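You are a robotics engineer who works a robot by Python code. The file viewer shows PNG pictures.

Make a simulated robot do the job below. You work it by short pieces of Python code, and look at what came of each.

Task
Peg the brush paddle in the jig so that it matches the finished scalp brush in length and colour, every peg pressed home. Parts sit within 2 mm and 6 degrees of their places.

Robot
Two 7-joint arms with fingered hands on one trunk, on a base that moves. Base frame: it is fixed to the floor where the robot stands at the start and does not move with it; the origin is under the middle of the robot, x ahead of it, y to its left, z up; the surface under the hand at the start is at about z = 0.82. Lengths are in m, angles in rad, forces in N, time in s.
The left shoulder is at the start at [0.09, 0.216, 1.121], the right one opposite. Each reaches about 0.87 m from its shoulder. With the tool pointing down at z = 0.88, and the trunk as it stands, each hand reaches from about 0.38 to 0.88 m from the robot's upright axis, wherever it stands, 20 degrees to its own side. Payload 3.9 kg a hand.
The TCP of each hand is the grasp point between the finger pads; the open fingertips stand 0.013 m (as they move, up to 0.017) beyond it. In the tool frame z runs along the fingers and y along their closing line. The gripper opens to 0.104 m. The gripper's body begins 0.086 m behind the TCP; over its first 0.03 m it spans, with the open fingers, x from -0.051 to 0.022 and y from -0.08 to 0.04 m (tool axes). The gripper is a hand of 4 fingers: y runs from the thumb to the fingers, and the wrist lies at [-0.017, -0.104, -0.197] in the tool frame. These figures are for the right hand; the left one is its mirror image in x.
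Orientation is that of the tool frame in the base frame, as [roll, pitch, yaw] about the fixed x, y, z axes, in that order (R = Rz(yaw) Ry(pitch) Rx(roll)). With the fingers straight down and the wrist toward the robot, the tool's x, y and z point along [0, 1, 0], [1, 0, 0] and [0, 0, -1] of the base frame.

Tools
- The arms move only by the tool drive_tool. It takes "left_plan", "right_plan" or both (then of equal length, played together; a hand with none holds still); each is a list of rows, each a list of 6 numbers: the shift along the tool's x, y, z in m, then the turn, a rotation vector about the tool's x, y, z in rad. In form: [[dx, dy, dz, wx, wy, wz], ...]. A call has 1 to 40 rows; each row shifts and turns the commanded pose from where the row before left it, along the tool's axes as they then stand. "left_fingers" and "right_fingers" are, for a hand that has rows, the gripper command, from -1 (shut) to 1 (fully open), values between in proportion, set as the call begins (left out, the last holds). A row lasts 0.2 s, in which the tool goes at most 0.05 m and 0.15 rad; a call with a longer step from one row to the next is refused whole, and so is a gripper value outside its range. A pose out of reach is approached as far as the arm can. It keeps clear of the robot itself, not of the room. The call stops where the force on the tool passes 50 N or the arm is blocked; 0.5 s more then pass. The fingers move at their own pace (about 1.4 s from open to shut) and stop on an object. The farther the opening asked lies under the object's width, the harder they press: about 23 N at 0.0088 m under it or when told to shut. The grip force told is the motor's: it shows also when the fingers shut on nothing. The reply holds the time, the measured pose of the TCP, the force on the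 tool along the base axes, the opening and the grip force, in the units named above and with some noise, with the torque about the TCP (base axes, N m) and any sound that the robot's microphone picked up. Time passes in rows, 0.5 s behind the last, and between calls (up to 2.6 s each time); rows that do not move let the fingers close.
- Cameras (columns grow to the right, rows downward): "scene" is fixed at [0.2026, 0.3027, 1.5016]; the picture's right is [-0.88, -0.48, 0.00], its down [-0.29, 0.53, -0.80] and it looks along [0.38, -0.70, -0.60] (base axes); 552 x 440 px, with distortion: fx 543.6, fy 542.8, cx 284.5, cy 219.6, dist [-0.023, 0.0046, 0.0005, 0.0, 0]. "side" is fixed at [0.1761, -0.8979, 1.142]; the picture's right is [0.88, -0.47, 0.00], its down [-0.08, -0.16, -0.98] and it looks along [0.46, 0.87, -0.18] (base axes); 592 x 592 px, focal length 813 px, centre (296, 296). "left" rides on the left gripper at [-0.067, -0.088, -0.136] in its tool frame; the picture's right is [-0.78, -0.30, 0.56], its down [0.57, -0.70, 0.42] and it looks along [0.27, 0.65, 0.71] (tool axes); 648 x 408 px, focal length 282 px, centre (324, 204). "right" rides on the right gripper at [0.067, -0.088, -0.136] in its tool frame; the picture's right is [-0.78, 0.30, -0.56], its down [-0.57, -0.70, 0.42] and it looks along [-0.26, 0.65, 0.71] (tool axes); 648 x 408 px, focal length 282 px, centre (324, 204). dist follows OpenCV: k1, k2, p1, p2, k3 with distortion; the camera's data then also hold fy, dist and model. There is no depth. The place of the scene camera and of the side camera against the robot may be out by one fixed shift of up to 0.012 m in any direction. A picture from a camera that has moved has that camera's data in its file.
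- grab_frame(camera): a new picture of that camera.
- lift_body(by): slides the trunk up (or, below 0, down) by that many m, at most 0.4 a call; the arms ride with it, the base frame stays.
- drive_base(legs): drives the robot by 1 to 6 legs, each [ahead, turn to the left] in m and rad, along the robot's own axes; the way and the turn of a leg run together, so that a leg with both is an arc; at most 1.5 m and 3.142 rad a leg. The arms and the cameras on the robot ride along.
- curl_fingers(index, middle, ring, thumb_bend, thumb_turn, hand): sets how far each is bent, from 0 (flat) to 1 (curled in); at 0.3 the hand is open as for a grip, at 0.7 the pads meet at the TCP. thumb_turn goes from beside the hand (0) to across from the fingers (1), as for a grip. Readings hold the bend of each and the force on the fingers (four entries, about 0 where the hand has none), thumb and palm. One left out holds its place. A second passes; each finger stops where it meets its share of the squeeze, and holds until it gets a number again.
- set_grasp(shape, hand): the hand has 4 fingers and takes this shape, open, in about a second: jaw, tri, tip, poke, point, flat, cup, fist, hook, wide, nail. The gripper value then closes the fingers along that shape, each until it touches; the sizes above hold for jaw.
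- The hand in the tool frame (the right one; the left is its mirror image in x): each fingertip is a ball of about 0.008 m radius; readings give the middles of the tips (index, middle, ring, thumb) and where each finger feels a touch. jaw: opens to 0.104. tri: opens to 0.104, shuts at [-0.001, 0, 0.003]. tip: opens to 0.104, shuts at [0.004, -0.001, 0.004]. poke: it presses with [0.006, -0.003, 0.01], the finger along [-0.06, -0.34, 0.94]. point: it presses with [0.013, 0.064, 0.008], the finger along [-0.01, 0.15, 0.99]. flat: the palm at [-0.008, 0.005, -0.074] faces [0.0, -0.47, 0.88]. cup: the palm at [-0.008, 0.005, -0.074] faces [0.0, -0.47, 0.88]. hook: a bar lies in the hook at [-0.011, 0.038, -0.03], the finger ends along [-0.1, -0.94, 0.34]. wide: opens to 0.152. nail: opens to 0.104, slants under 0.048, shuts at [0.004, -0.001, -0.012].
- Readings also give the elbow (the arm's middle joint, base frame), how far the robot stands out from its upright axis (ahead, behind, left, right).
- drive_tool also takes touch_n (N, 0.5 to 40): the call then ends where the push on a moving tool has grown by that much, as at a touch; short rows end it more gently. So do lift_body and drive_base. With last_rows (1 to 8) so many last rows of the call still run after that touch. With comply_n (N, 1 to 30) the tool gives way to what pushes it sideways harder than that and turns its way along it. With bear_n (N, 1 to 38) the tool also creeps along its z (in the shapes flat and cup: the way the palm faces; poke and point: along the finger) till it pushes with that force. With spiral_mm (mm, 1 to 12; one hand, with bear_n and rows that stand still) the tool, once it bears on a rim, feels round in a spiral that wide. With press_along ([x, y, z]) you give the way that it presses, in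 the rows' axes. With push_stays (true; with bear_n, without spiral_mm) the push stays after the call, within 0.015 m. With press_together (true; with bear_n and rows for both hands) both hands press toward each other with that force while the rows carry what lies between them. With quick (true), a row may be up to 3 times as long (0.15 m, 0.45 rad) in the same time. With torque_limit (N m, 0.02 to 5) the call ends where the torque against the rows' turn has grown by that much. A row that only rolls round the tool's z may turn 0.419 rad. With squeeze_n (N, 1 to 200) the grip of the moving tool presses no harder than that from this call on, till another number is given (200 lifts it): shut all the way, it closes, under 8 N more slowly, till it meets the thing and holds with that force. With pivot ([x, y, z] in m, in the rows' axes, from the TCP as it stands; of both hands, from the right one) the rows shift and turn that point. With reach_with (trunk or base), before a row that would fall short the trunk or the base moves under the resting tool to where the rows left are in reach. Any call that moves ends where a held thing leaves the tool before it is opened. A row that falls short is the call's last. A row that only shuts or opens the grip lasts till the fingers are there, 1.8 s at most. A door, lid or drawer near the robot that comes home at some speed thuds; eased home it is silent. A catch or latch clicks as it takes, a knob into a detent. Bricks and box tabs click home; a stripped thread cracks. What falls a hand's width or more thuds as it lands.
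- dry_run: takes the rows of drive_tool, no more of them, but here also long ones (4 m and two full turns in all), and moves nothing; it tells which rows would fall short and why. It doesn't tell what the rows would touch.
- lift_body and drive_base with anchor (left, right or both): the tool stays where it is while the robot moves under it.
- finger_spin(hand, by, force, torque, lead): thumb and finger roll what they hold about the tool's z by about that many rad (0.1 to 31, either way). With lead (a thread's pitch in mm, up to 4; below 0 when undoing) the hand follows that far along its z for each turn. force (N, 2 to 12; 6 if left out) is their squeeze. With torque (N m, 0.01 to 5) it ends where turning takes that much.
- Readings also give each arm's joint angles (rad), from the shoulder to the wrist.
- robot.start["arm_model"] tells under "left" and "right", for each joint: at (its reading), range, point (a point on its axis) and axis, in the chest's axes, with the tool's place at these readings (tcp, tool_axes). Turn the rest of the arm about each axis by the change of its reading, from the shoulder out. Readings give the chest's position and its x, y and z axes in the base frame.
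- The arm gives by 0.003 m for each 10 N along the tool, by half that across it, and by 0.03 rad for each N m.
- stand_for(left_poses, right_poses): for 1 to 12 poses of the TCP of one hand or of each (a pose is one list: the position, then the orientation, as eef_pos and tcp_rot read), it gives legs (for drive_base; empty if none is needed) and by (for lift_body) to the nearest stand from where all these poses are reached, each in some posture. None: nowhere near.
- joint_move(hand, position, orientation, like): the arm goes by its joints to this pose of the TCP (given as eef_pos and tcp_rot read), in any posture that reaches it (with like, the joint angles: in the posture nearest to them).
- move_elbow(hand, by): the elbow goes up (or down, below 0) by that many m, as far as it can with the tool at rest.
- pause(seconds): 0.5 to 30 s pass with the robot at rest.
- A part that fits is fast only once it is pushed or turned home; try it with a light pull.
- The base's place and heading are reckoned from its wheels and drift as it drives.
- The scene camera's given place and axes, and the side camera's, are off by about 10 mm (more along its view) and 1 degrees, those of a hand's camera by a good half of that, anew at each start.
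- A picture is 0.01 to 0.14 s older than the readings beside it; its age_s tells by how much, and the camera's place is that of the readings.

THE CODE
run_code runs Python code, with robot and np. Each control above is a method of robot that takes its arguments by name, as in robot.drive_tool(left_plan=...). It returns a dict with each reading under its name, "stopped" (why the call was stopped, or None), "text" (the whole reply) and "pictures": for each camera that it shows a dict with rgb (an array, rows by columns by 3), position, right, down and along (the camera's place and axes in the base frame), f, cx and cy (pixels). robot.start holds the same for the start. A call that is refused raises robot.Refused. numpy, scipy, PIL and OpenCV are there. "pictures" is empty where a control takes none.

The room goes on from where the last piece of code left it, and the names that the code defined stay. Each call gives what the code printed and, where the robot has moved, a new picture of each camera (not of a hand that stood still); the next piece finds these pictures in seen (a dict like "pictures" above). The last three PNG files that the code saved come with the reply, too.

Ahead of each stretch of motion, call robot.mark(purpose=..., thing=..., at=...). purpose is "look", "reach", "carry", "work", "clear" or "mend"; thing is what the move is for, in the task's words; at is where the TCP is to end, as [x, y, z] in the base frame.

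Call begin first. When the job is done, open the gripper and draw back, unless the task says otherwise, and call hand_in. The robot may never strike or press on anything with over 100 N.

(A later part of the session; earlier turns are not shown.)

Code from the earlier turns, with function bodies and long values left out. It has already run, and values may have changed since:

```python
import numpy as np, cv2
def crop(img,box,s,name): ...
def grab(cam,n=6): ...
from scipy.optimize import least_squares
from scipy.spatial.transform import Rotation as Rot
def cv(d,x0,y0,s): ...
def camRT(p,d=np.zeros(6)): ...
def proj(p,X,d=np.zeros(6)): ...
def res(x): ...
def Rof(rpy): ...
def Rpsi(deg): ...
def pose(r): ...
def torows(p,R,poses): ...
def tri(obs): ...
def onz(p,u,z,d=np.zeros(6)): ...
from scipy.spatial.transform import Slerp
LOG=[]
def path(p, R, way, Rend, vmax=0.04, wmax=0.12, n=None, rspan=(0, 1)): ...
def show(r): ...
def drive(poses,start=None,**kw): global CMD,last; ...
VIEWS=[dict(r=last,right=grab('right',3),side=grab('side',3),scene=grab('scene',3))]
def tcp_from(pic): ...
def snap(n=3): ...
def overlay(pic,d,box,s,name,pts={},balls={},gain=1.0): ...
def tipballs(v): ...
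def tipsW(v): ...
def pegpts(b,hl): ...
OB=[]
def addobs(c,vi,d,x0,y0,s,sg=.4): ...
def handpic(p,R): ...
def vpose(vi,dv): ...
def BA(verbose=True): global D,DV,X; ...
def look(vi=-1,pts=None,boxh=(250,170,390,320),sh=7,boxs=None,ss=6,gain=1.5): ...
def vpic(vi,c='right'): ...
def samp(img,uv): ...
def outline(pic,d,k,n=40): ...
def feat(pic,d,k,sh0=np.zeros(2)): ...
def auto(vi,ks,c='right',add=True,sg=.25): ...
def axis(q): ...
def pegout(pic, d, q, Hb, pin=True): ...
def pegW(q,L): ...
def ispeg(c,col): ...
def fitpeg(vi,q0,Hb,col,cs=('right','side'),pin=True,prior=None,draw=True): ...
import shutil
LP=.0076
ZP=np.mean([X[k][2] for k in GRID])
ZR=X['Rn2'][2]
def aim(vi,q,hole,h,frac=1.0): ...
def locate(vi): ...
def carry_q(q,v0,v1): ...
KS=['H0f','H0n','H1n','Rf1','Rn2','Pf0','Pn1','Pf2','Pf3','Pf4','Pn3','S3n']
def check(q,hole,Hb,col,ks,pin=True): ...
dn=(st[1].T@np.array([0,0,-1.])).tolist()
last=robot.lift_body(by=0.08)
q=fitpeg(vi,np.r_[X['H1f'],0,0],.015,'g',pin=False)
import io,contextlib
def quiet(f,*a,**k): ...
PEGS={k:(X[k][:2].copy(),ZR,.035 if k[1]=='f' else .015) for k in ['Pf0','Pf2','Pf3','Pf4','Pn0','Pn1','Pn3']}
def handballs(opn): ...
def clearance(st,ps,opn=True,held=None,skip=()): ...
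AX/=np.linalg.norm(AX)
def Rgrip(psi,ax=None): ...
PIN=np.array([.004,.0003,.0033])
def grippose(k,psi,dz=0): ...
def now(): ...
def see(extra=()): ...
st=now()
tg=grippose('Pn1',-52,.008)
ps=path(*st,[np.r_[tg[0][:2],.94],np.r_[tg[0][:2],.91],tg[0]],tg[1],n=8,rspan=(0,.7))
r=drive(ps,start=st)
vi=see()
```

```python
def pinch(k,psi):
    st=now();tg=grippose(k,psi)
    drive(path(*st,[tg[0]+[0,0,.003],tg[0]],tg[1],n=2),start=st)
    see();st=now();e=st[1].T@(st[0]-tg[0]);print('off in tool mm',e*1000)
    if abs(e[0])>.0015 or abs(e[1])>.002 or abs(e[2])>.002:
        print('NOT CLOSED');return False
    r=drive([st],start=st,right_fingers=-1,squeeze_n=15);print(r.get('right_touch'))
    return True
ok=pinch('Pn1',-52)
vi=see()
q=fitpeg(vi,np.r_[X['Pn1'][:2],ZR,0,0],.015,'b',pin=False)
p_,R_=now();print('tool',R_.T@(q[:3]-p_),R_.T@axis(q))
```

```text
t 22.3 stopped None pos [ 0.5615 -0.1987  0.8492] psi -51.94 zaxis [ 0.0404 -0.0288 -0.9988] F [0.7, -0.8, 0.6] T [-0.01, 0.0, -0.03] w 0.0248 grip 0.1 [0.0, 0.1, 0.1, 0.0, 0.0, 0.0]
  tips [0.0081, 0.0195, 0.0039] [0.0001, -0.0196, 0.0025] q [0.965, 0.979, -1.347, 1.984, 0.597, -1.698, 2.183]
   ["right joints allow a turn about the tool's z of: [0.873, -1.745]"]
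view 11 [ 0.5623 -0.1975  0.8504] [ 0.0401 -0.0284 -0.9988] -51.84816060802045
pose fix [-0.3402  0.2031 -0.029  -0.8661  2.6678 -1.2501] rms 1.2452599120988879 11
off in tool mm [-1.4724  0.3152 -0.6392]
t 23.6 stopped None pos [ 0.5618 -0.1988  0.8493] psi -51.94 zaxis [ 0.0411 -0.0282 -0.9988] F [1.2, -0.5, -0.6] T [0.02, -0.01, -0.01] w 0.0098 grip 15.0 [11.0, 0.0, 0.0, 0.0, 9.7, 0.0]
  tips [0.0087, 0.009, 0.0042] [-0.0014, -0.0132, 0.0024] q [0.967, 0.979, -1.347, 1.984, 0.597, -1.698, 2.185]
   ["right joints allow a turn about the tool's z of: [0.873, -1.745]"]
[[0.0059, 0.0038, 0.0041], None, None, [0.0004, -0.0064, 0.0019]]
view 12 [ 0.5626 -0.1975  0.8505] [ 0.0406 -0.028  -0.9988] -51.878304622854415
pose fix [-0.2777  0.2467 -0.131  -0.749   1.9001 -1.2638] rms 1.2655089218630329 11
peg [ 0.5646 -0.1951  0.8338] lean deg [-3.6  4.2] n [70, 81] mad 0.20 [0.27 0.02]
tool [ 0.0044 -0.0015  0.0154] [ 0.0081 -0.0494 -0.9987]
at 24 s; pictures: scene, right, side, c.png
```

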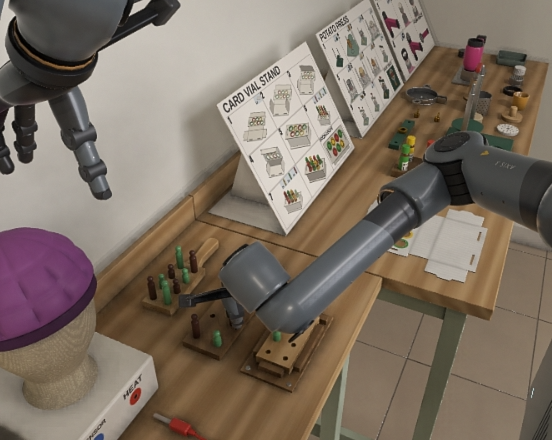

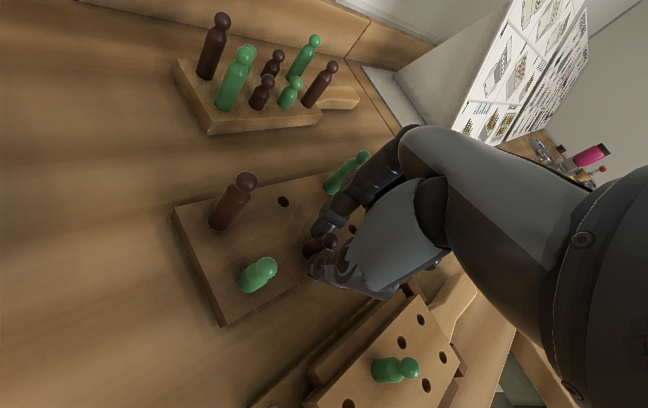

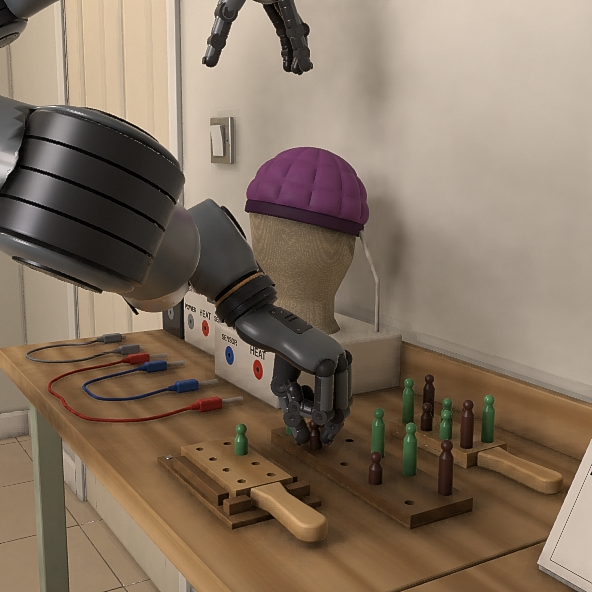

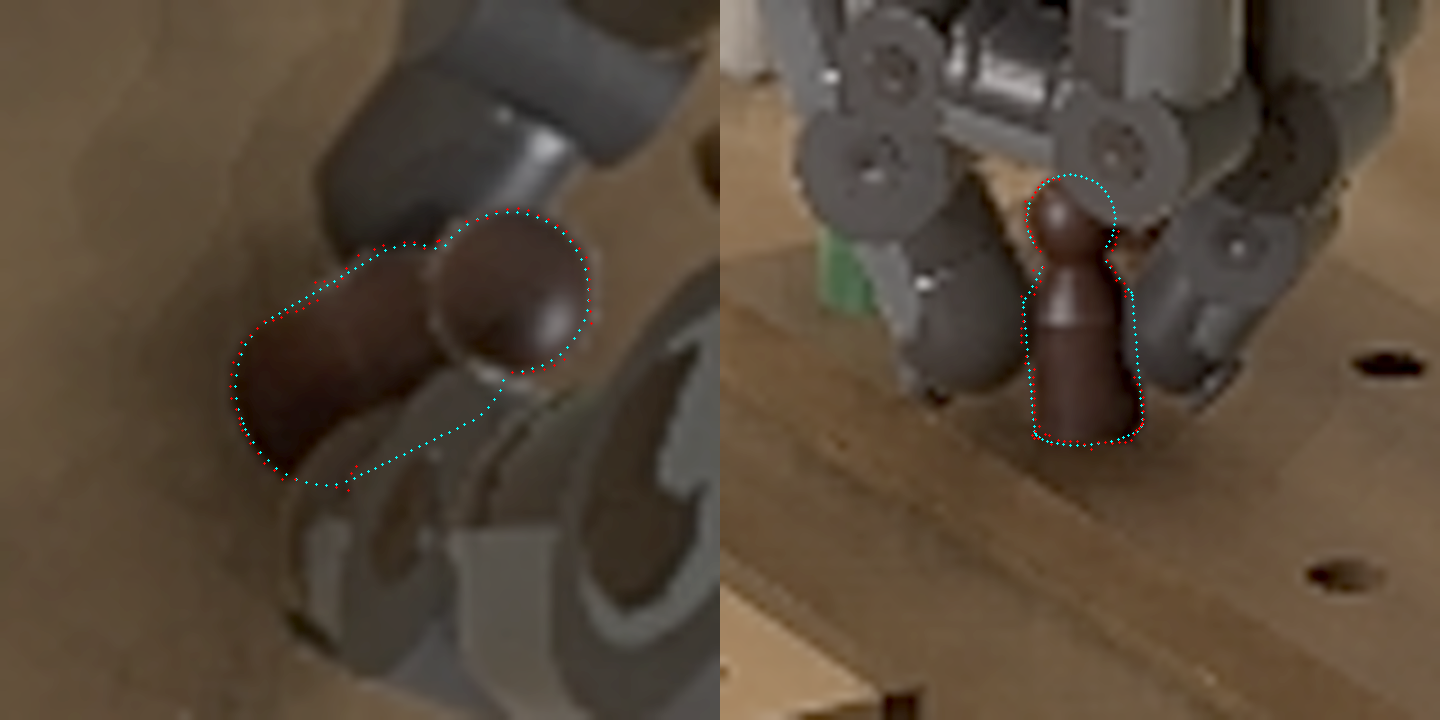

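```python
def locate(vi):
    for it in range(2):
        ob=[o for o in OB if o[2]==vi and o[0]=='right' and isinstance(o[3],str)]
        if len(ob)<3:print('few features');DV[vi]=np.zeros(6);return
        P=np.array([X[o[3]] for o in ob]);U=np.array([o[4] for o in ob])
        f=lambda d:np.r_[((proj(handpic(*vpose(vi,d)),P,D['right'])-U)/.3).ravel(),d/([.0008]*3+[.002]*3)]
        s=least_squares(f,np.zeros(6),loss='soft_l1',x_scale=1e-3);DV[vi]=s.x
        e=np.linalg.norm(s.fun[:-6].reshape(-1,2),axis=1)*.3
        bad=[id(o) for o,x in zip(ob,e) if x>1.0]
        if not bad or it==1:break
        print('drop',[o[3] for o in ob if id(o) in bad]);OB[:]=[o for o in OB if id(o) not in bad]
    print('pose fix',s.x*1000,'rms %.2f'%(np.std(s.fun[:-6])*.3),len(ob))
locate(vi);q=fitpeg(vi,q,.015,'b',pin=False,draw=False)
def upath(st,tg,ztop,rise=.012,vmax=.04,wmax=.12):
    # straight up out of the hole, over in a rounded arch, straight down
    a,b=st[0],tg[0]
    from scipy.interpolate import BSpline
    C=np.array([a,a+[0,0,rise],np.r_[a[:2],ztop],np.r_[b[:2],ztop],b+[0,0,rise],b])
    sp=BSpline([0,0,0,1,2,3,4,4,4],C,2);B=sp(np.linspace(0,4,600));s=np.r_[0,np.cumsum(np.linalg.norm(np.diff(B,axis=0),axis=1))]
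    ang=np.linalg.norm(Rot.from_matrix(st[1].T@tg[1]).as_rotvec())
    n=int(max(np.ceil(1.6*s[-1]/vmax),np.ceil(2.6*ang/wmax)));sl=Slerp([0,1],Rot.from_matrix([st[1],tg[1]]));out=[]
    for i in range(1,n+1):
        u=i/n;e=.5-.5*np.cos(np.pi*u);w=np.clip((u-.2)/.6,0,1);w=w*w*(3-2*w)
        out.append((np.array([np.interp(e*s[-1],s,B[:,k]) for k in range(3)]),sl(w).as_matrix()))
    return out
def plan_carry(q,src,hole,psi,ztop,h=.005,frac=.8):
    st=now();a=st[1].T@axis(q);e=st[1].T@(pegW(q,np.array([[0,0,-LP]]))[0]-st[0])
    a=frac*a+(1-frac)*np.array([0,0,-1.]);R=Rgrip(psi,a/np.linalg.norm(a))
    tg=(np.r_[X[hole][:2],ZP+h]-R@e,R);ps=upath(st,tg,ztop,vmax=.035)
    print('rows',len(ps),'clear',clearance(st,ps,False,e[2],skip=(src,)),robot.dry_run(right_plan=torows(*st,ps))['text'].split('\n')[0])
    return st,tg,ps
st,tg,ps=plan_carry(q,'Pn1','H1n',-50,.915)
print(np.array([p for p,R in ps]))
```

```text
drop ['S0n']
pose fix [-0.2799  0.2366 -0.0813 -0.2787  1.5428 -1.484 ] rms 0.26 10
peg [ 0.5647 -0.1951  0.8338] lean deg [-3.7  4.1] n [68, 81] mad 0.19 [0.26 0.01]
rows 10 clear (0.0072, 'H1f', 9) every row is in reach
[[ 0.5615 -0.1986  0.8541]
 [ 0.5615 -0.1986  0.8683]
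 [ 0.5614 -0.1986  0.8903]
 [ 0.5438 -0.1989  0.9098]
 [ 0.5135 -0.1996  0.9148]
 [ 0.4827 -0.2003  0.9142]
 [ 0.4557 -0.2009  0.9083]
 [ 0.4484 -0.201   0.8894]
 [ 0.4484 -0.201   0.8752]
 [ 0.4484 -0.201   0.8703]]
at 24 s; pictures: scene, side
```

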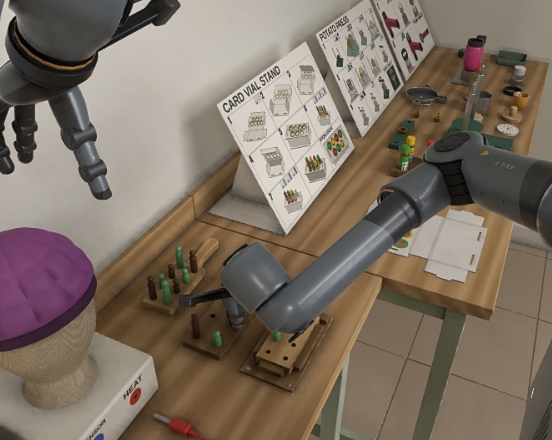

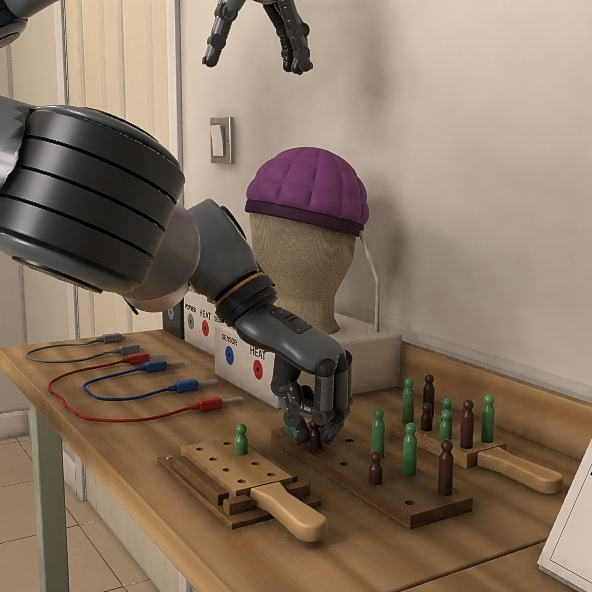

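```python
def measure(q,hole,Hb,col,pin=True):
    v0=len(VIEWS)-1;vi=see();qp=carry_q(q,v0,vi)
    q=fitpeg(vi,qp,Hb,col,pin=pin);p_,R_=now()
    print('expected',qp[:3],np.degrees(qp[3:]).round(1),'tool',R_.T@(q[:3]-p_),R_.T@axis(q))
    print('pin end - hole',(pegW(q,np.array([[0,0,-LP]]))[0]-X[hole])*1000,'shoulder',(q[:3]-X[hole])*1000)
    return q
robot.mark(purpose="carry",thing="short brown peg",at=(tg[0]-[0,0,.0126]).tolist())
r=drive(ps,start=st);PEGS.pop('Pn1');print(r.get('right_touch'))
q=measure(q,'H1n',.015,'b')
```

```text
t 26.1 stopped None pos [ 0.4507 -0.1996  0.8693] psi -49.88 zaxis [-0.0201  0.0348 -0.9992] F [-0.7, 0.7, -0.1] T [0.01, 0.0, 0.02] w 0.0086 grip 14.6 [14.0, 0.0, 0.1, 0.1, 14.0, 0.1]
  tips [0.0087, 0.009, 0.0042] [-0.0011, -0.0117, 0.0017] q [0.869, 1.211, -1.319, 2.416, 0.644, -1.77, 2.297]
   ["right joints allow a turn about the tool's z of: [0.698, -1.571]"]
[[0.0061, 0.005, 0.0043], None, None, [0.0009, -0.007, 0.0017]]
view 13 [ 0.4501 -0.1989  0.8714] [-0.0199  0.0336 -0.9992] -49.7827399215195
pose fix [-1.403  -0.0112  0.9415  0.8023 -0.225   1.258 ] rms 0.14 10
peg [ 0.4506 -0.1959  0.8558] lean deg [ 2.4 -0.4] n [69, 102] mad 0.16 [-0.08 -0.28]
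expected [ 0.4514 -0.195   0.855 ] [-0.4  0.3] tool [ 0.0032 -0.0014  0.0146] [ 0.0346 -0.0084 -0.9994]
pin end - hole [-0.2349  0.6576  5.7636] shoulder [ 0.0769  0.6059 13.357 ]
at 26 s; pictures: scene, right, side, c.png
```

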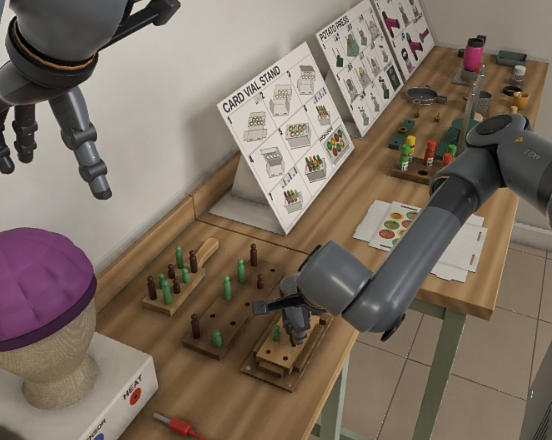

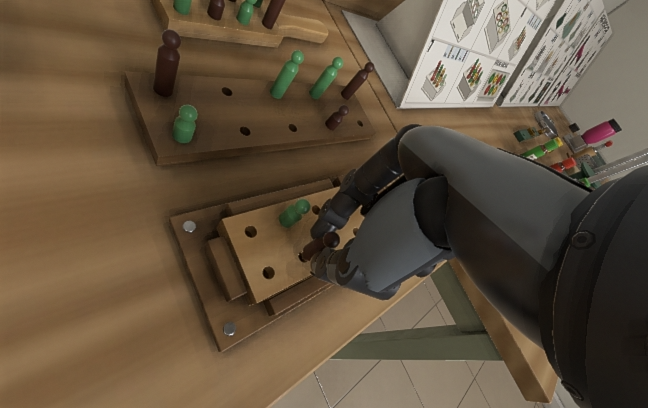

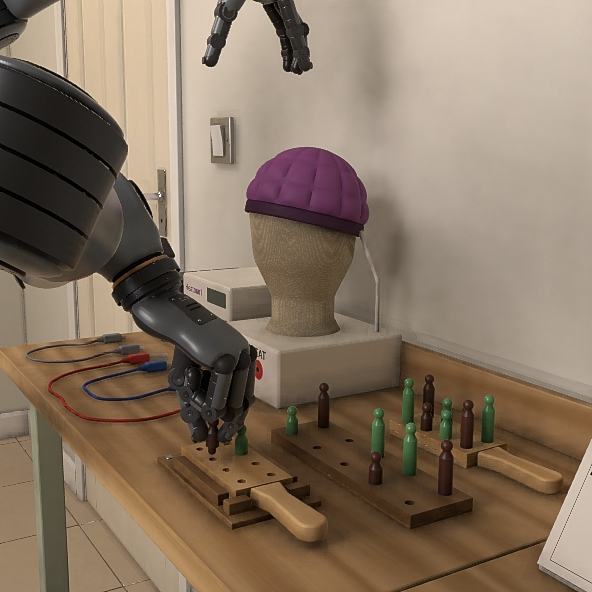

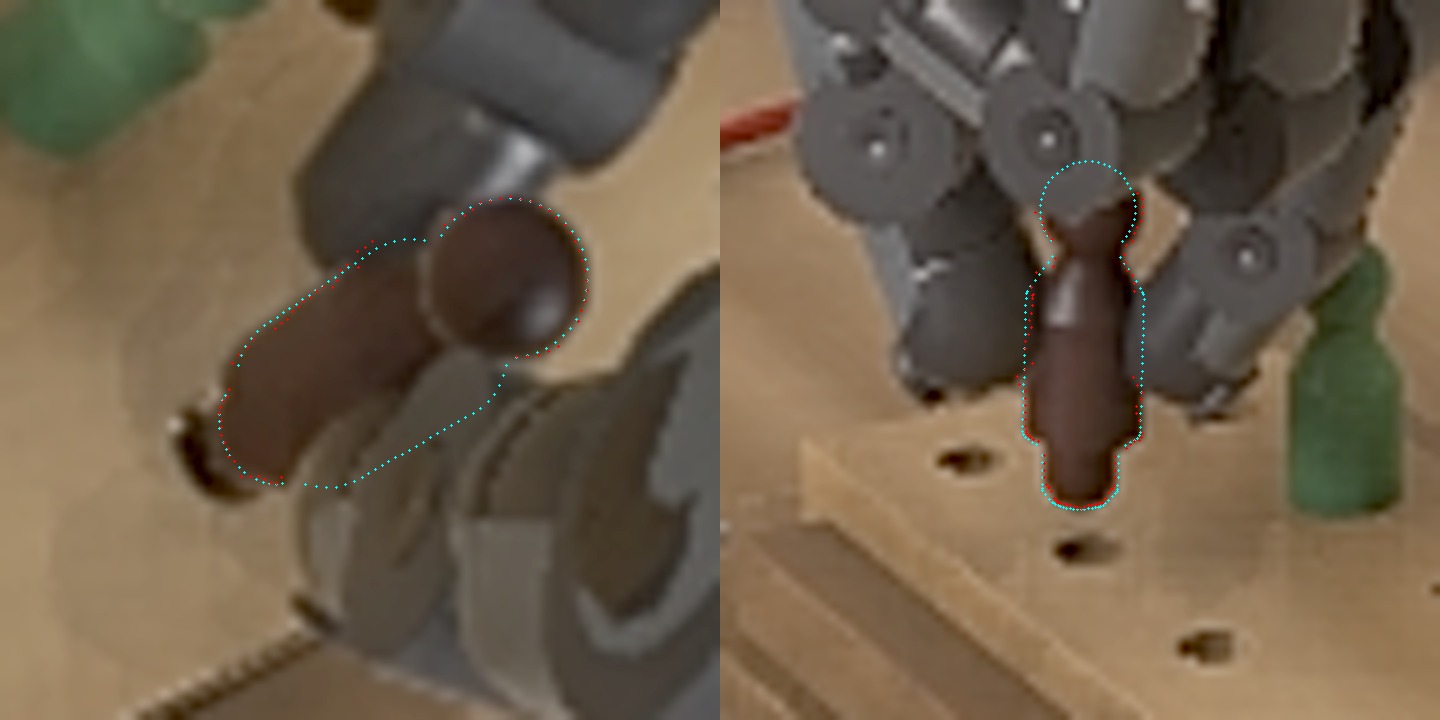

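```python
def mouth(q,hole,Hb,col,frac=.8):
    st,tg=aim(len(VIEWS)-1,q,hole,.0003,frac)
    drive([(tg[0]+[0,0,.0015],tg[1]),tg],start=st,touch_n=4)
    return measure(q,hole,Hb,col)
def press(q,hole,Hb,col,n=10,F=20):
    e=pegW(q,np.array([[0,0,-LP]]))[0]-X[hole]
    if np.linalg.norm(e[:2])>.0011 or np.linalg.norm(q[3:])>.07:
        print('NOT PRESSED');return q
    st=now();tg=(st[0]-np.r_[e[:2],0]*.7,st[1])
    r=drive([tg]*n,start=st,bear_n=F,press_along=(st[1].T@np.array([0,0,-1.])).tolist())
    print(r.get('right_touch'),r.get('right_mean force'))
    return measure(q,hole,Hb,col,pin=False)
robot.mark(purpose="work",thing="short brown peg",at=(now()[0]-[0,0,.0135]).tolist())
q=mouth(q,'H1n',.015,'b');shutil.copy('c.png','a.png')
q=press(q,'H1n',.015,'b')
```

```text
t 26.8 stopped None pos [ 0.4494 -0.2021  0.865 ] psi -49.81 zaxis [ 0.0119  0.0278 -0.9995] F [-0.6, 0.1, 0.3] T [0.05, 0.01, 0.02] w 0.0085 grip 15.1 [14.3, 0.0, 0.0, 0.1, 14.6, 0.1]
  tips [0.0087, 0.009, 0.0042] [-0.0011, -0.0117, 0.0017] q [0.853, 1.21, -1.346, 2.421, 0.581, -1.77, 2.316]
   ["right joints allow a turn about the tool's z of: [0.698, -1.571]"]
view 14 [ 0.4492 -0.2003  0.8655] [ 0.0109  0.0265 -0.9996] -49.659074324410746
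pose fix [-0.4524  0.677  -0.1937 -1.7227  1.8041  0.2959] rms 0.27 10
peg [ 0.45   -0.1972  0.8507] lean deg [1.9 0.1] n [61, 102] mad 0.25 [ 0.07 -0.21]
expected [ 0.4507 -0.1979  0.8503] [0.6 0.2] tool [ 0.0032 -0.0023  0.0142] [ 0.0514  0.0073 -0.9987]
pin end - hole [-0.718  -0.6502  0.6827] shoulder [-0.4603 -0.6382  8.2784]
t 29.0 stopped None pos [ 0.4485 -0.2001  0.8544] psi -50.00 zaxis [ 0.0267  0.0258 -0.9993] F [-2.0, -0.9, 18.9] T [0.04, -0.01, -0.09] w 0.0094 grip 15.0 [15.2, 0.0, 0.0, 0.0, 16.4, 0.0]
  tips [0.0069, 0.009, 0.0023] [-0.003, -0.013, 0.0017] q [0.834, 1.19, -1.365, 2.393, 0.536, -1.756, 2.327]
   ["right joints allow a turn about the tool's z of: [0.698, -1.571]", 'heard: snap']
[[0.0072, 0.004, 0.003], None, None, [0.0003, -0.0076, 0.002]] [-2.21, -1.06, 14.56]
view 15 [ 0.4494 -0.199   0.854 ] [ 0.0255  0.0264 -0.9993] -49.90340262452254
pose fix [ 1.104  -0.2743 -0.0837 -0.4396  3.4121  0.5681] rms 0.31 10
peg [ 0.4501 -0.1966  0.8423] lean deg [1.8 0.2] n [59, 66] mad 0.14 [-0.   -0.26]
expected [ 0.4509 -0.1962  0.8402] [1.2 0.1] tool [ 0.0024 -0.0025  0.0121] [ 0.0603  0.0131 -0.9981]
pin end - hole [-0.647  -0.0782 -7.7169] shoulder [-0.4089 -0.0521 -0.1207]
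at 29 s; pictures: scene, right, side, a.png, c.png
```

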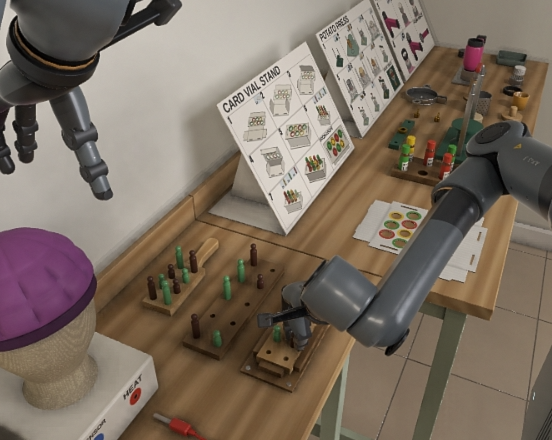

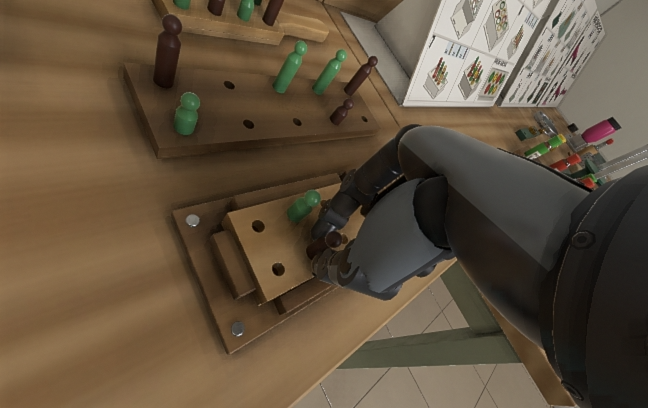

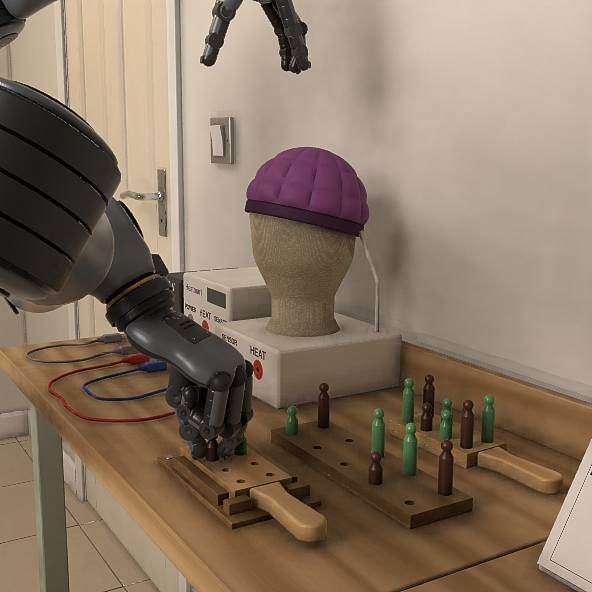

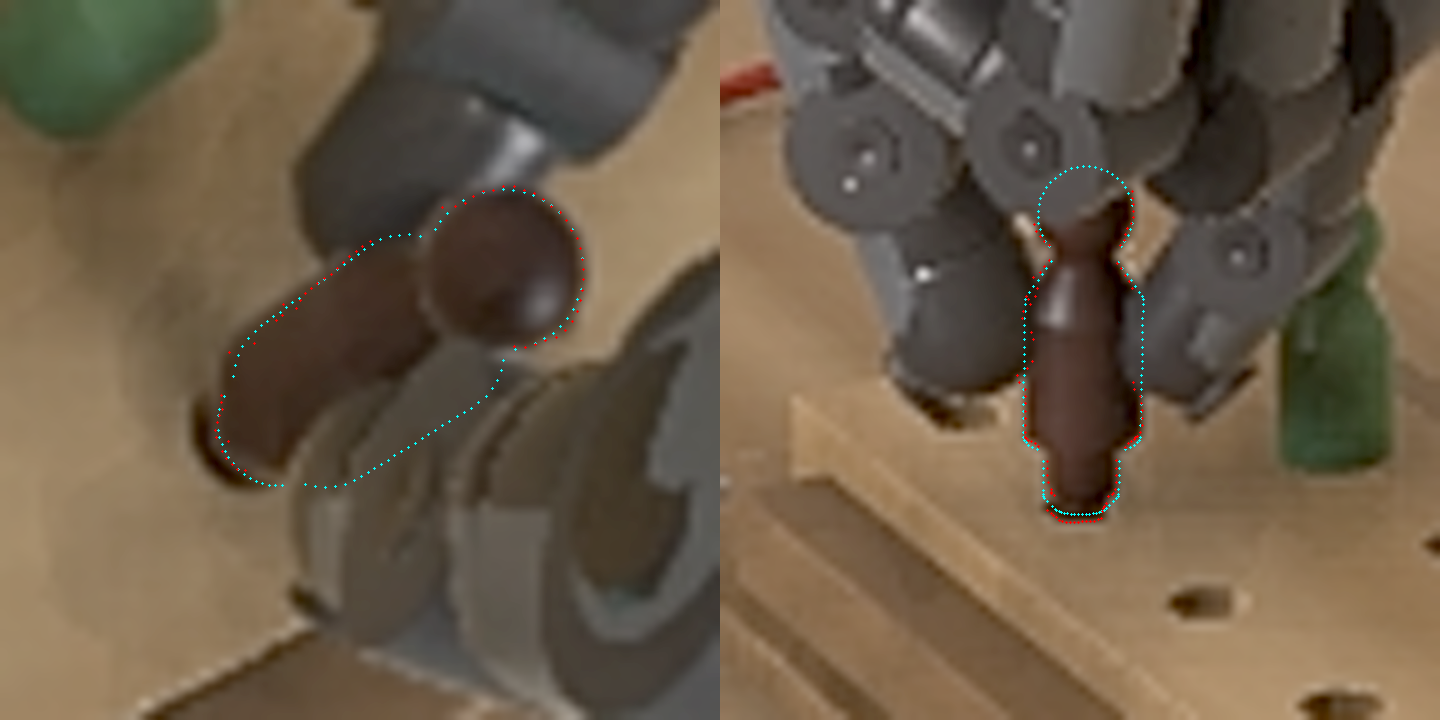

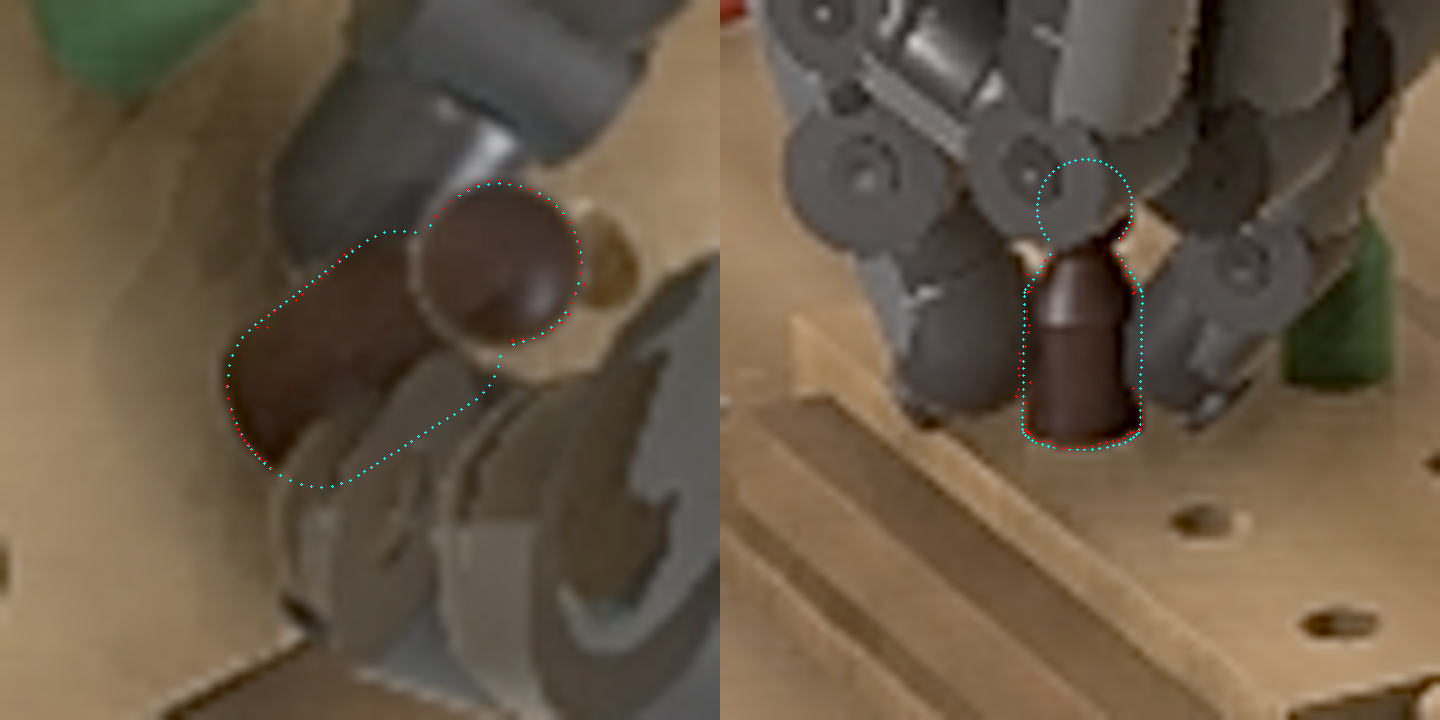

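```python
def release(hole,Hb,thing):
    st=now();robot.mark(purpose="clear",thing=thing,at=st[0].tolist())
    drive([st],start=st,right_fingers=-0.56);PEGS[hole]=(X[hole][:2],ZP,Hb);see()
def goto(k,psi,ztop,thing):
    st=now();tg=grippose(k,psi,.008);ps=upath(st,tg,ztop,rise=.015)
    c=clearance(st,ps);print('rows',len(ps),'clear',c)
    if c[0]<.002:print('NOT MOVED');return False
    robot.mark(purpose="reach",thing=thing,at=grippose(k,psi)[0].tolist())
    drive(ps,start=st);see();print('off',(now()[0]-tg[0])*1000);return True
release('H1n',.015,'short brown peg')
goto('Pn3',-52,.912,'short brown peg')
look()
```

```text
t 31.5 stopped None pos [ 0.4492 -0.2007  0.8554] psi -50.00 zaxis [ 0.0267  0.0258 -0.9993] F [0.1, 0.0, 0.0] T [0.0, 0.0, -0.03] w 0.0209 grip 0.1 [0.1, 0.0, 0.1, 0.0, 0.0, 0.0]
  tips [0.008, 0.0185, 0.0049] [0.0002, -0.0211, 0.0033] q [0.834, 1.192, -1.36, 2.4, 0.538, -1.761, 2.327]
   ["right joints allow a turn about the tool's z of: [0.698, -1.571]"]
view 16 [ 0.4502 -0.1997  0.8563] [ 0.0252  0.0246 -0.9994] -49.899261876641184
pose fix [ 1.2272 -0.2439  0.1316  0.4213  1.4098  0.7961] rms 0.23 9
rows 10 clear (0.0039, 'H1n', 0)
t 33.9 stopped None pos [ 0.5661 -0.296   0.8447] psi -51.34 zaxis [ 0.0255 -0.0239 -0.9994] F [1.0, 1.0, 2.7] T [-0.02, -0.1, 0.04] w 0.0216 grip 0.0 [2.9, 0.1, 0.0, 0.0, 0.0, 0.1]
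  tips [0.0078, 0.0179, 0.0035] [0.0002, -0.0211, 0.0033] q [0.892, 1.225, -1.307, 2.009, 0.609, -1.497, 2.056]
   ["right joints allow a turn about the tool's z of: [1.222, -1.396]"]
view 17 [ 0.5655 -0.2944  0.845 ] [ 0.0255 -0.0239 -0.9994] -51.376136912729166
pose fix [-0.3041  0.0014  0.8645  0.3006  3.1308 -2.363 ] rms 0.22 9
off [ -1.8616   1.5913 -10.9701]
boxes (250, 170, 390, 320) 7 (291, 401, 451, 551) 6
at 34 s; pictures: scene, right, side, a.png, b.png
```

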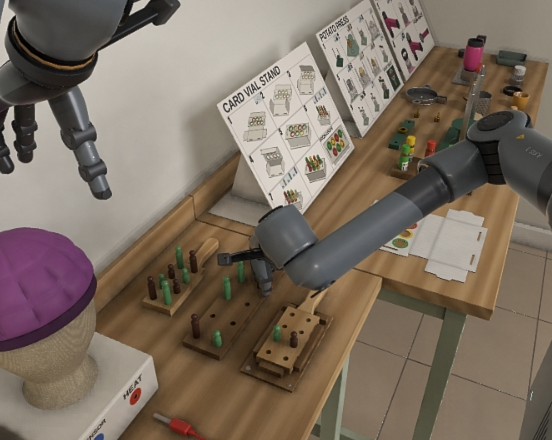

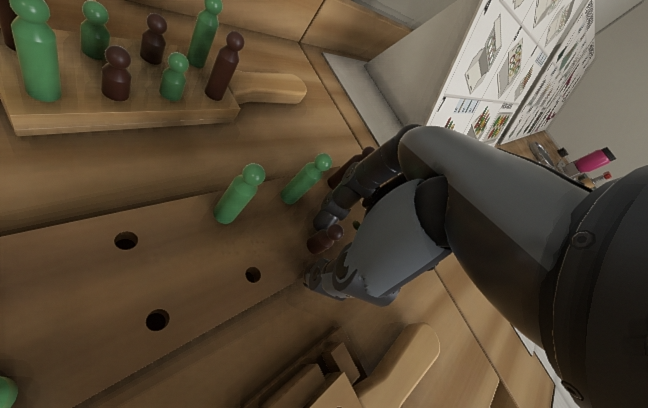

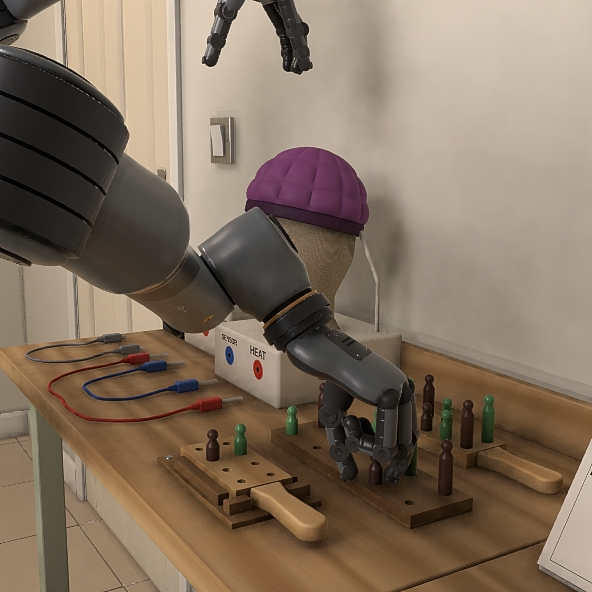

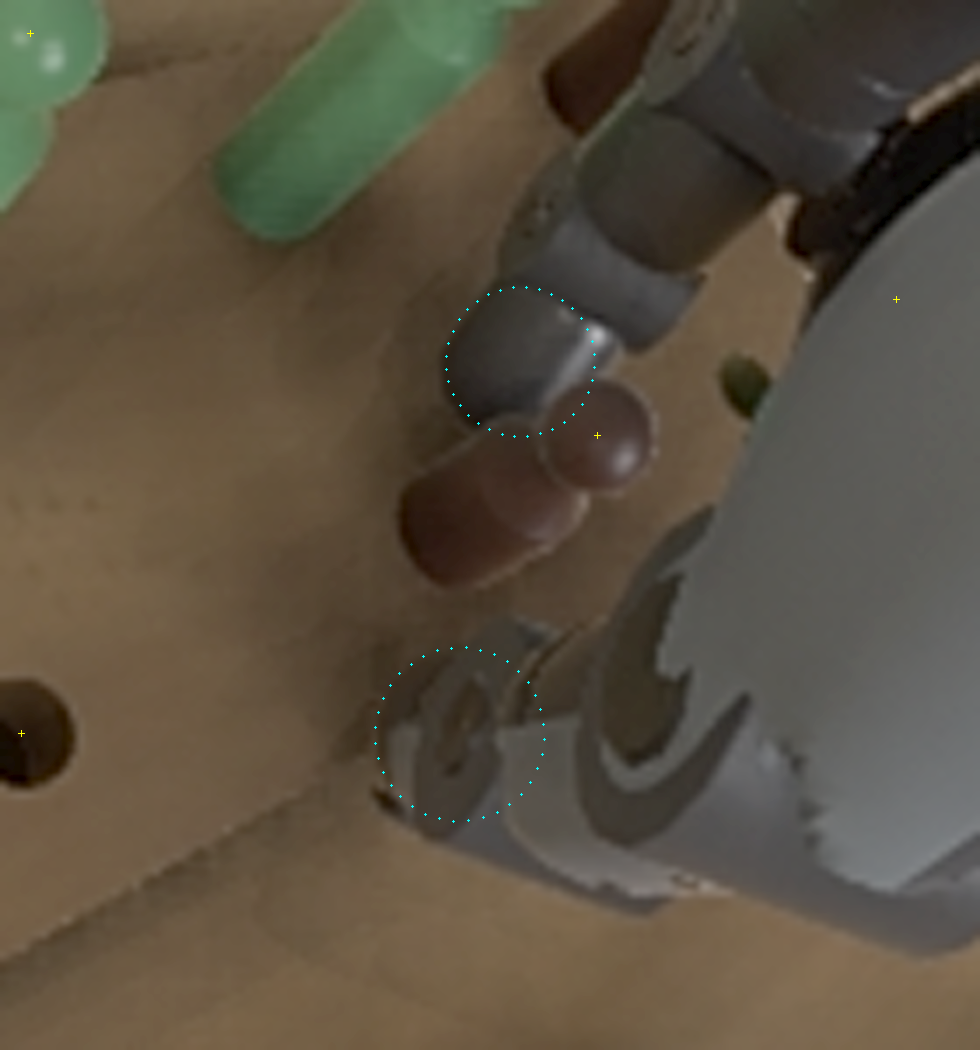

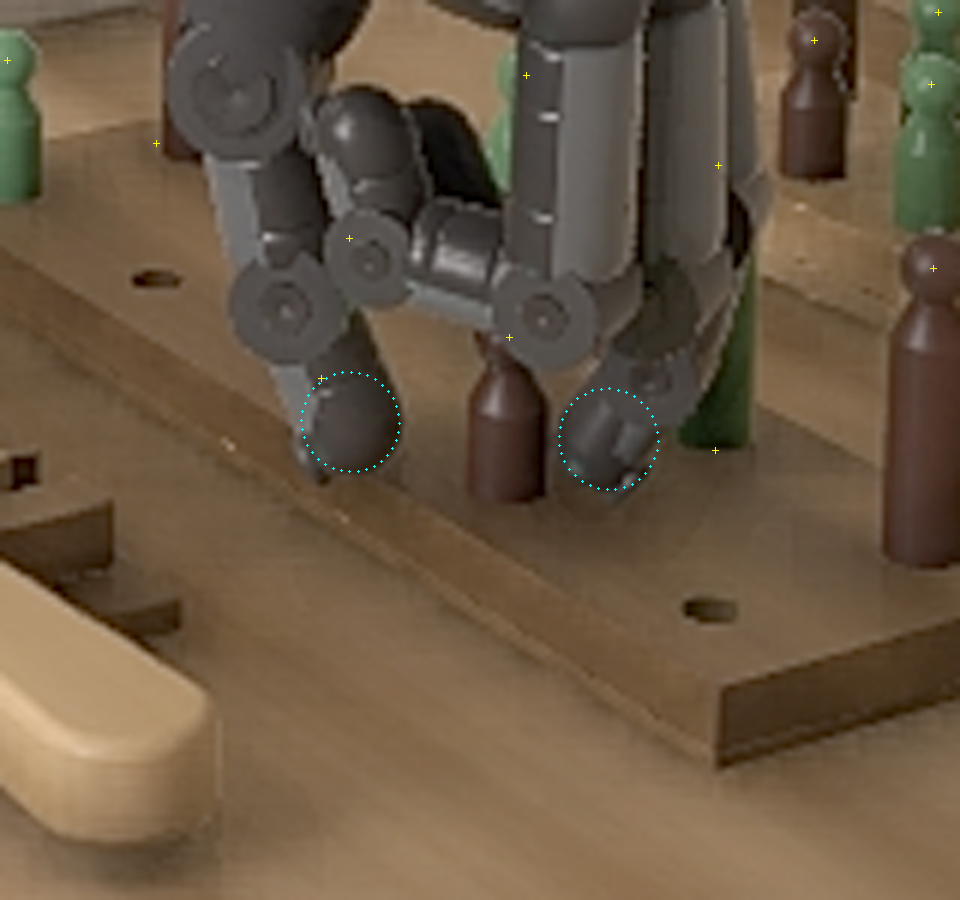

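```python
for r in LOG[-14:]:print(r['clock'],r['right_eef_pos'],r['right_tcp_rot'],r['chest position'],r['trunk travel left (down, up)'],r['left_eef_pos'],r['robot x, y, heading'])
d=robot.dry_run(right_plan=[[0]*6]);print(d)
print(tipsW(VIEWS[-1]))
```

```text
10.9 [0.4789, -0.1968, 0.8666] [3.094, -0.037, 0.659] [0.0007, 0.0003, 1.0962] [-0.55, 0.39] [0.6059, 0.0294, 1.1557] [-0.0007, 0.0001, -0.003]
12.3 [0.4782, -0.1969, 0.8648] [3.092, -0.04, 0.66] [0.0002, 0.0004, 1.0961] [-0.55, 0.39] [0.6054, 0.0295, 1.156] [-0.0007, 0.0001, -0.003]
13.7 [0.478, -0.1973, 0.8578] [3.091, -0.046, 0.664] [-0.0011, 0.0006, 1.0965] [-0.55, 0.39] [0.6046, 0.0306, 1.1557] [-0.0007, 0.0001, -0.003]
15.1 [0.4794, -0.1964, 0.855] [3.085, -0.054, 0.661] [-0.0024, 0.0012, 1.0971] [-0.55, 0.39] [0.6031, 0.0303, 1.1555] [-0.0007, 0.0001, -0.003]
17.9 [0.4788, -0.1966, 0.8556] [3.088, -0.056, 0.662] [-0.0002, -0.0006, 1.0966] [-0.549, 0.391] [0.6065, 0.0283, 1.1552] [-0.0007, 0.0001, -0.003]
19.5 [0.479, -0.1965, 0.9358] [3.088, -0.056, 0.662] [0.0003, -0.0007, 1.175] [-0.629, 0.311] [0.6073, 0.0291, 1.2337] [-0.0007, 0.0001, -0.003]
21.5 [0.5628, -0.1991, 0.8554] [3.095, -0.006, 0.658] [-0.0007, -0.0006, 1.1746] [-0.629, 0.311] [0.6056, 0.0304, 1.2346] [-0.0007, 0.0001, -0.003]
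22.3 [0.5615, -0.1987, 0.8492] [3.094, -0.014, 0.665] [-0.0006, -0.0006, 1.1746] [-0.629, 0.311] [0.6057, 0.0303, 1.2346] [-0.0007, 0.0001, -0.003]
23.6 [0.5618, -0.1988, 0.8493] [3.094, -0.015, 0.665] [-0.0005, -0.0007, 1.1746] [-0.629, 0.311] [0.6058, 0.0302, 1.2345] [-0.0007, 0.0001, -0.003]
26.1 [0.4507, -0.1996, 0.8693] [-3.102, -0.007, 0.7] [0.0005, -0.0014, 1.1747] [-0.629, 0.311] [0.6055, 0.0303, 1.2347] [-0.0007, 0.0001, -0.003]
26.8 [0.4494, -0.2021, 0.865] [-3.128, -0.027, 0.701] [0.0006, -0.0014, 1.1747] [-0.629, 0.311] [0.6056, 0.0303, 1.2347] [-0.0007, 0.0001, -0.003]
29.0 [0.4485, -0.2001, 0.8544] [-3.139, -0.037, 0.698] [-0.0031, 0.0007, 1.1744] [-0.629, 0.311] [0.604, 0.0294, 1.237] [-0.0007, 0.0001, -0.003]
31.5 [0.4492, -0.2007, 0.8554] [-3.139, -0.037, 0.698] [0.0007, -0.0006, 1.1742] [-0.627, 0.313] [0.6066, 0.0303, 1.2353] [-0.0007, 0.0001, -0.003]
33.9 [0.5661, -0.296, 0.8447] [3.107, -0.005, 0.675] [-0.0009, -0.0003, 1.1726] [-0.627, 0.313] [0.6058, 0.0299, 1.2364] [-0.0007, 0.0001, -0.003]
{'stopped': None, 'text': 'every row is in reach\nright fingertips at the last pose, as now bent (base frame): [[0.584, -0.306, 0.84], [0.555, -0.3, 0.889], [0.538, -0.308, 0.897], [0.554, -0.28, 0.84]]', 'every row is in reach': '', 'right fingertips at the last pose, as now bent (base frame)': [[0.584, -0.306, 0.84], [0.555, -0.3, 0.889], [0.538, -0.308, 0.897], [0.554, -0.28, 0.84]], 'pictures': {}}
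[[ 0.5835 -0.3052  0.8419]
 [ 0.5551 -0.2994  0.89  ]
 [ 0.5364 -0.3075  0.8991]
 [ 0.5532 -0.2795  0.8407]]
at 34 s; pictures: scene, side
```

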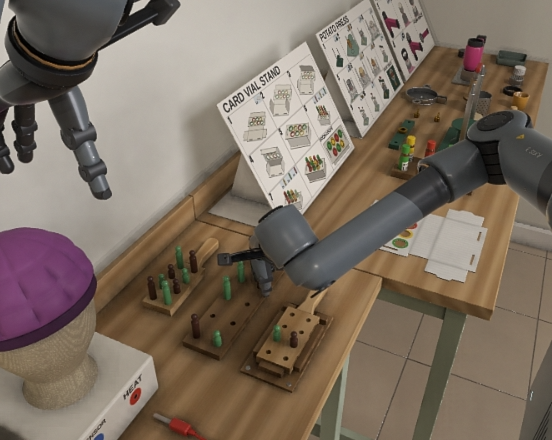

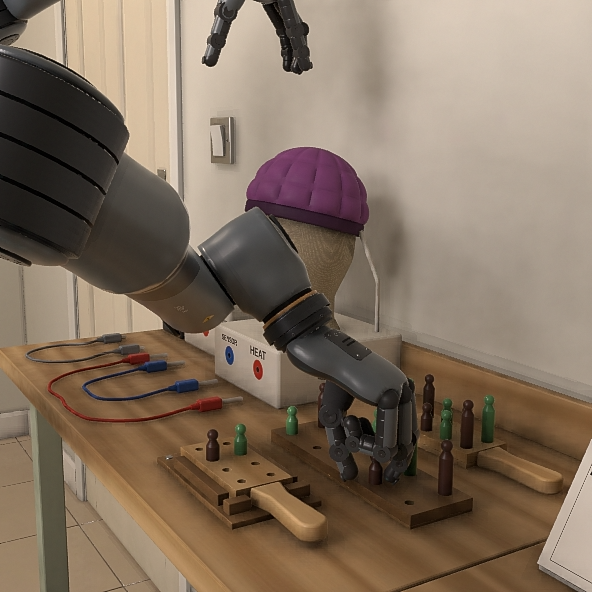

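```python
def cmd_pose():
    T=np.array(last['right_fingertips']);A=[];B=[];rng=np.random.default_rng(0)
    for d in [(0,0,0),(.1,0,-.1),(-.1,0,-.1),(0,.1,-.1),(0,-.08,-.1),(0,0,-.0005),(.0005,.0005,0)]:
        d=np.array(d,float)+(rng.uniform(-.0005,.0005,3))
        o=robot.dry_run(right_plan=[[float(x) for x in d]+[0,0,0]])
        k=[k for k in o if k.startswith('right fingertips')]
        if k:A+=list(T+d);B+=o[k[0]]
    A=np.array(A);B=np.array(B);R=Rot.align_vectors(B-B.mean(0),A-A.mean(0))[0].as_matrix();p=B.mean(0)-R@A.mean(0)
    pn,Rn=now();print('cmd',p,'true-cmd mm',(pn-p)*1000,'mrad',Rot.from_matrix(Rn@R.T).as_rotvec()*1000,'fit',np.std(A@R.T+p-B)*1000)
    return p,R
st=cmd_pose();tg=grippose('Pn3',-52)
robot.mark(purpose="mend",thing="short brown peg",at=tg[0].tolist())
drive([(st[0]+[0,0,.003],st[1]),tg],start=st)
see();e=now()[1].T@(now()[0]-tg[0]);print('off in tool mm',e*1000);cmd_pose()
look()
```

```text
cmd [ 0.5668 -0.2967  0.8435] true-cmd mm [-0.9746  0.6801  2.0603] mrad [1.0775 0.1708 2.7576] fit 0.5062174487931317
t 34.8 stopped None pos [ 0.5671 -0.2976  0.847 ] psi -51.98 zaxis [ 0.0374 -0.0299 -0.9989] F [0.1, -0.7, 0.1] T [-0.01, -0.02, 0.01] w 0.0226 grip 0.0 [0.0, 0.0, 0.0, 0.0, 0.1, 0.0]
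  tips [0.0078, 0.0179, 0.0035] [0.0002, -0.0211, 0.0033] q [0.89, 1.227, -1.304, 2.014, 0.6, -1.506, 2.068]
   ["right joints allow a turn about the tool's z of: [1.222, -1.396]"]
view 18 [ 0.5663 -0.2961  0.8481] [ 0.0364 -0.0296 -0.9989] -51.779581988216215
pose fix [-0.6451  0.3194  0.1128  0.396   6.8851  0.1108] rms 0.20 7
off in tool mm [-0.7647 -1.0434  1.3747]
cmd [ 0.5675 -0.2977  0.8486] true-cmd mm [-1.0494  0.4125 -1.4901] mrad [0.0884 4.2091 1.6719] fit 0.48541380809008866
boxes (250, 170, 390, 320) 7 (292, 399, 452, 549) 6
at 35 s; pictures: scene, side, a.png, b.png
```

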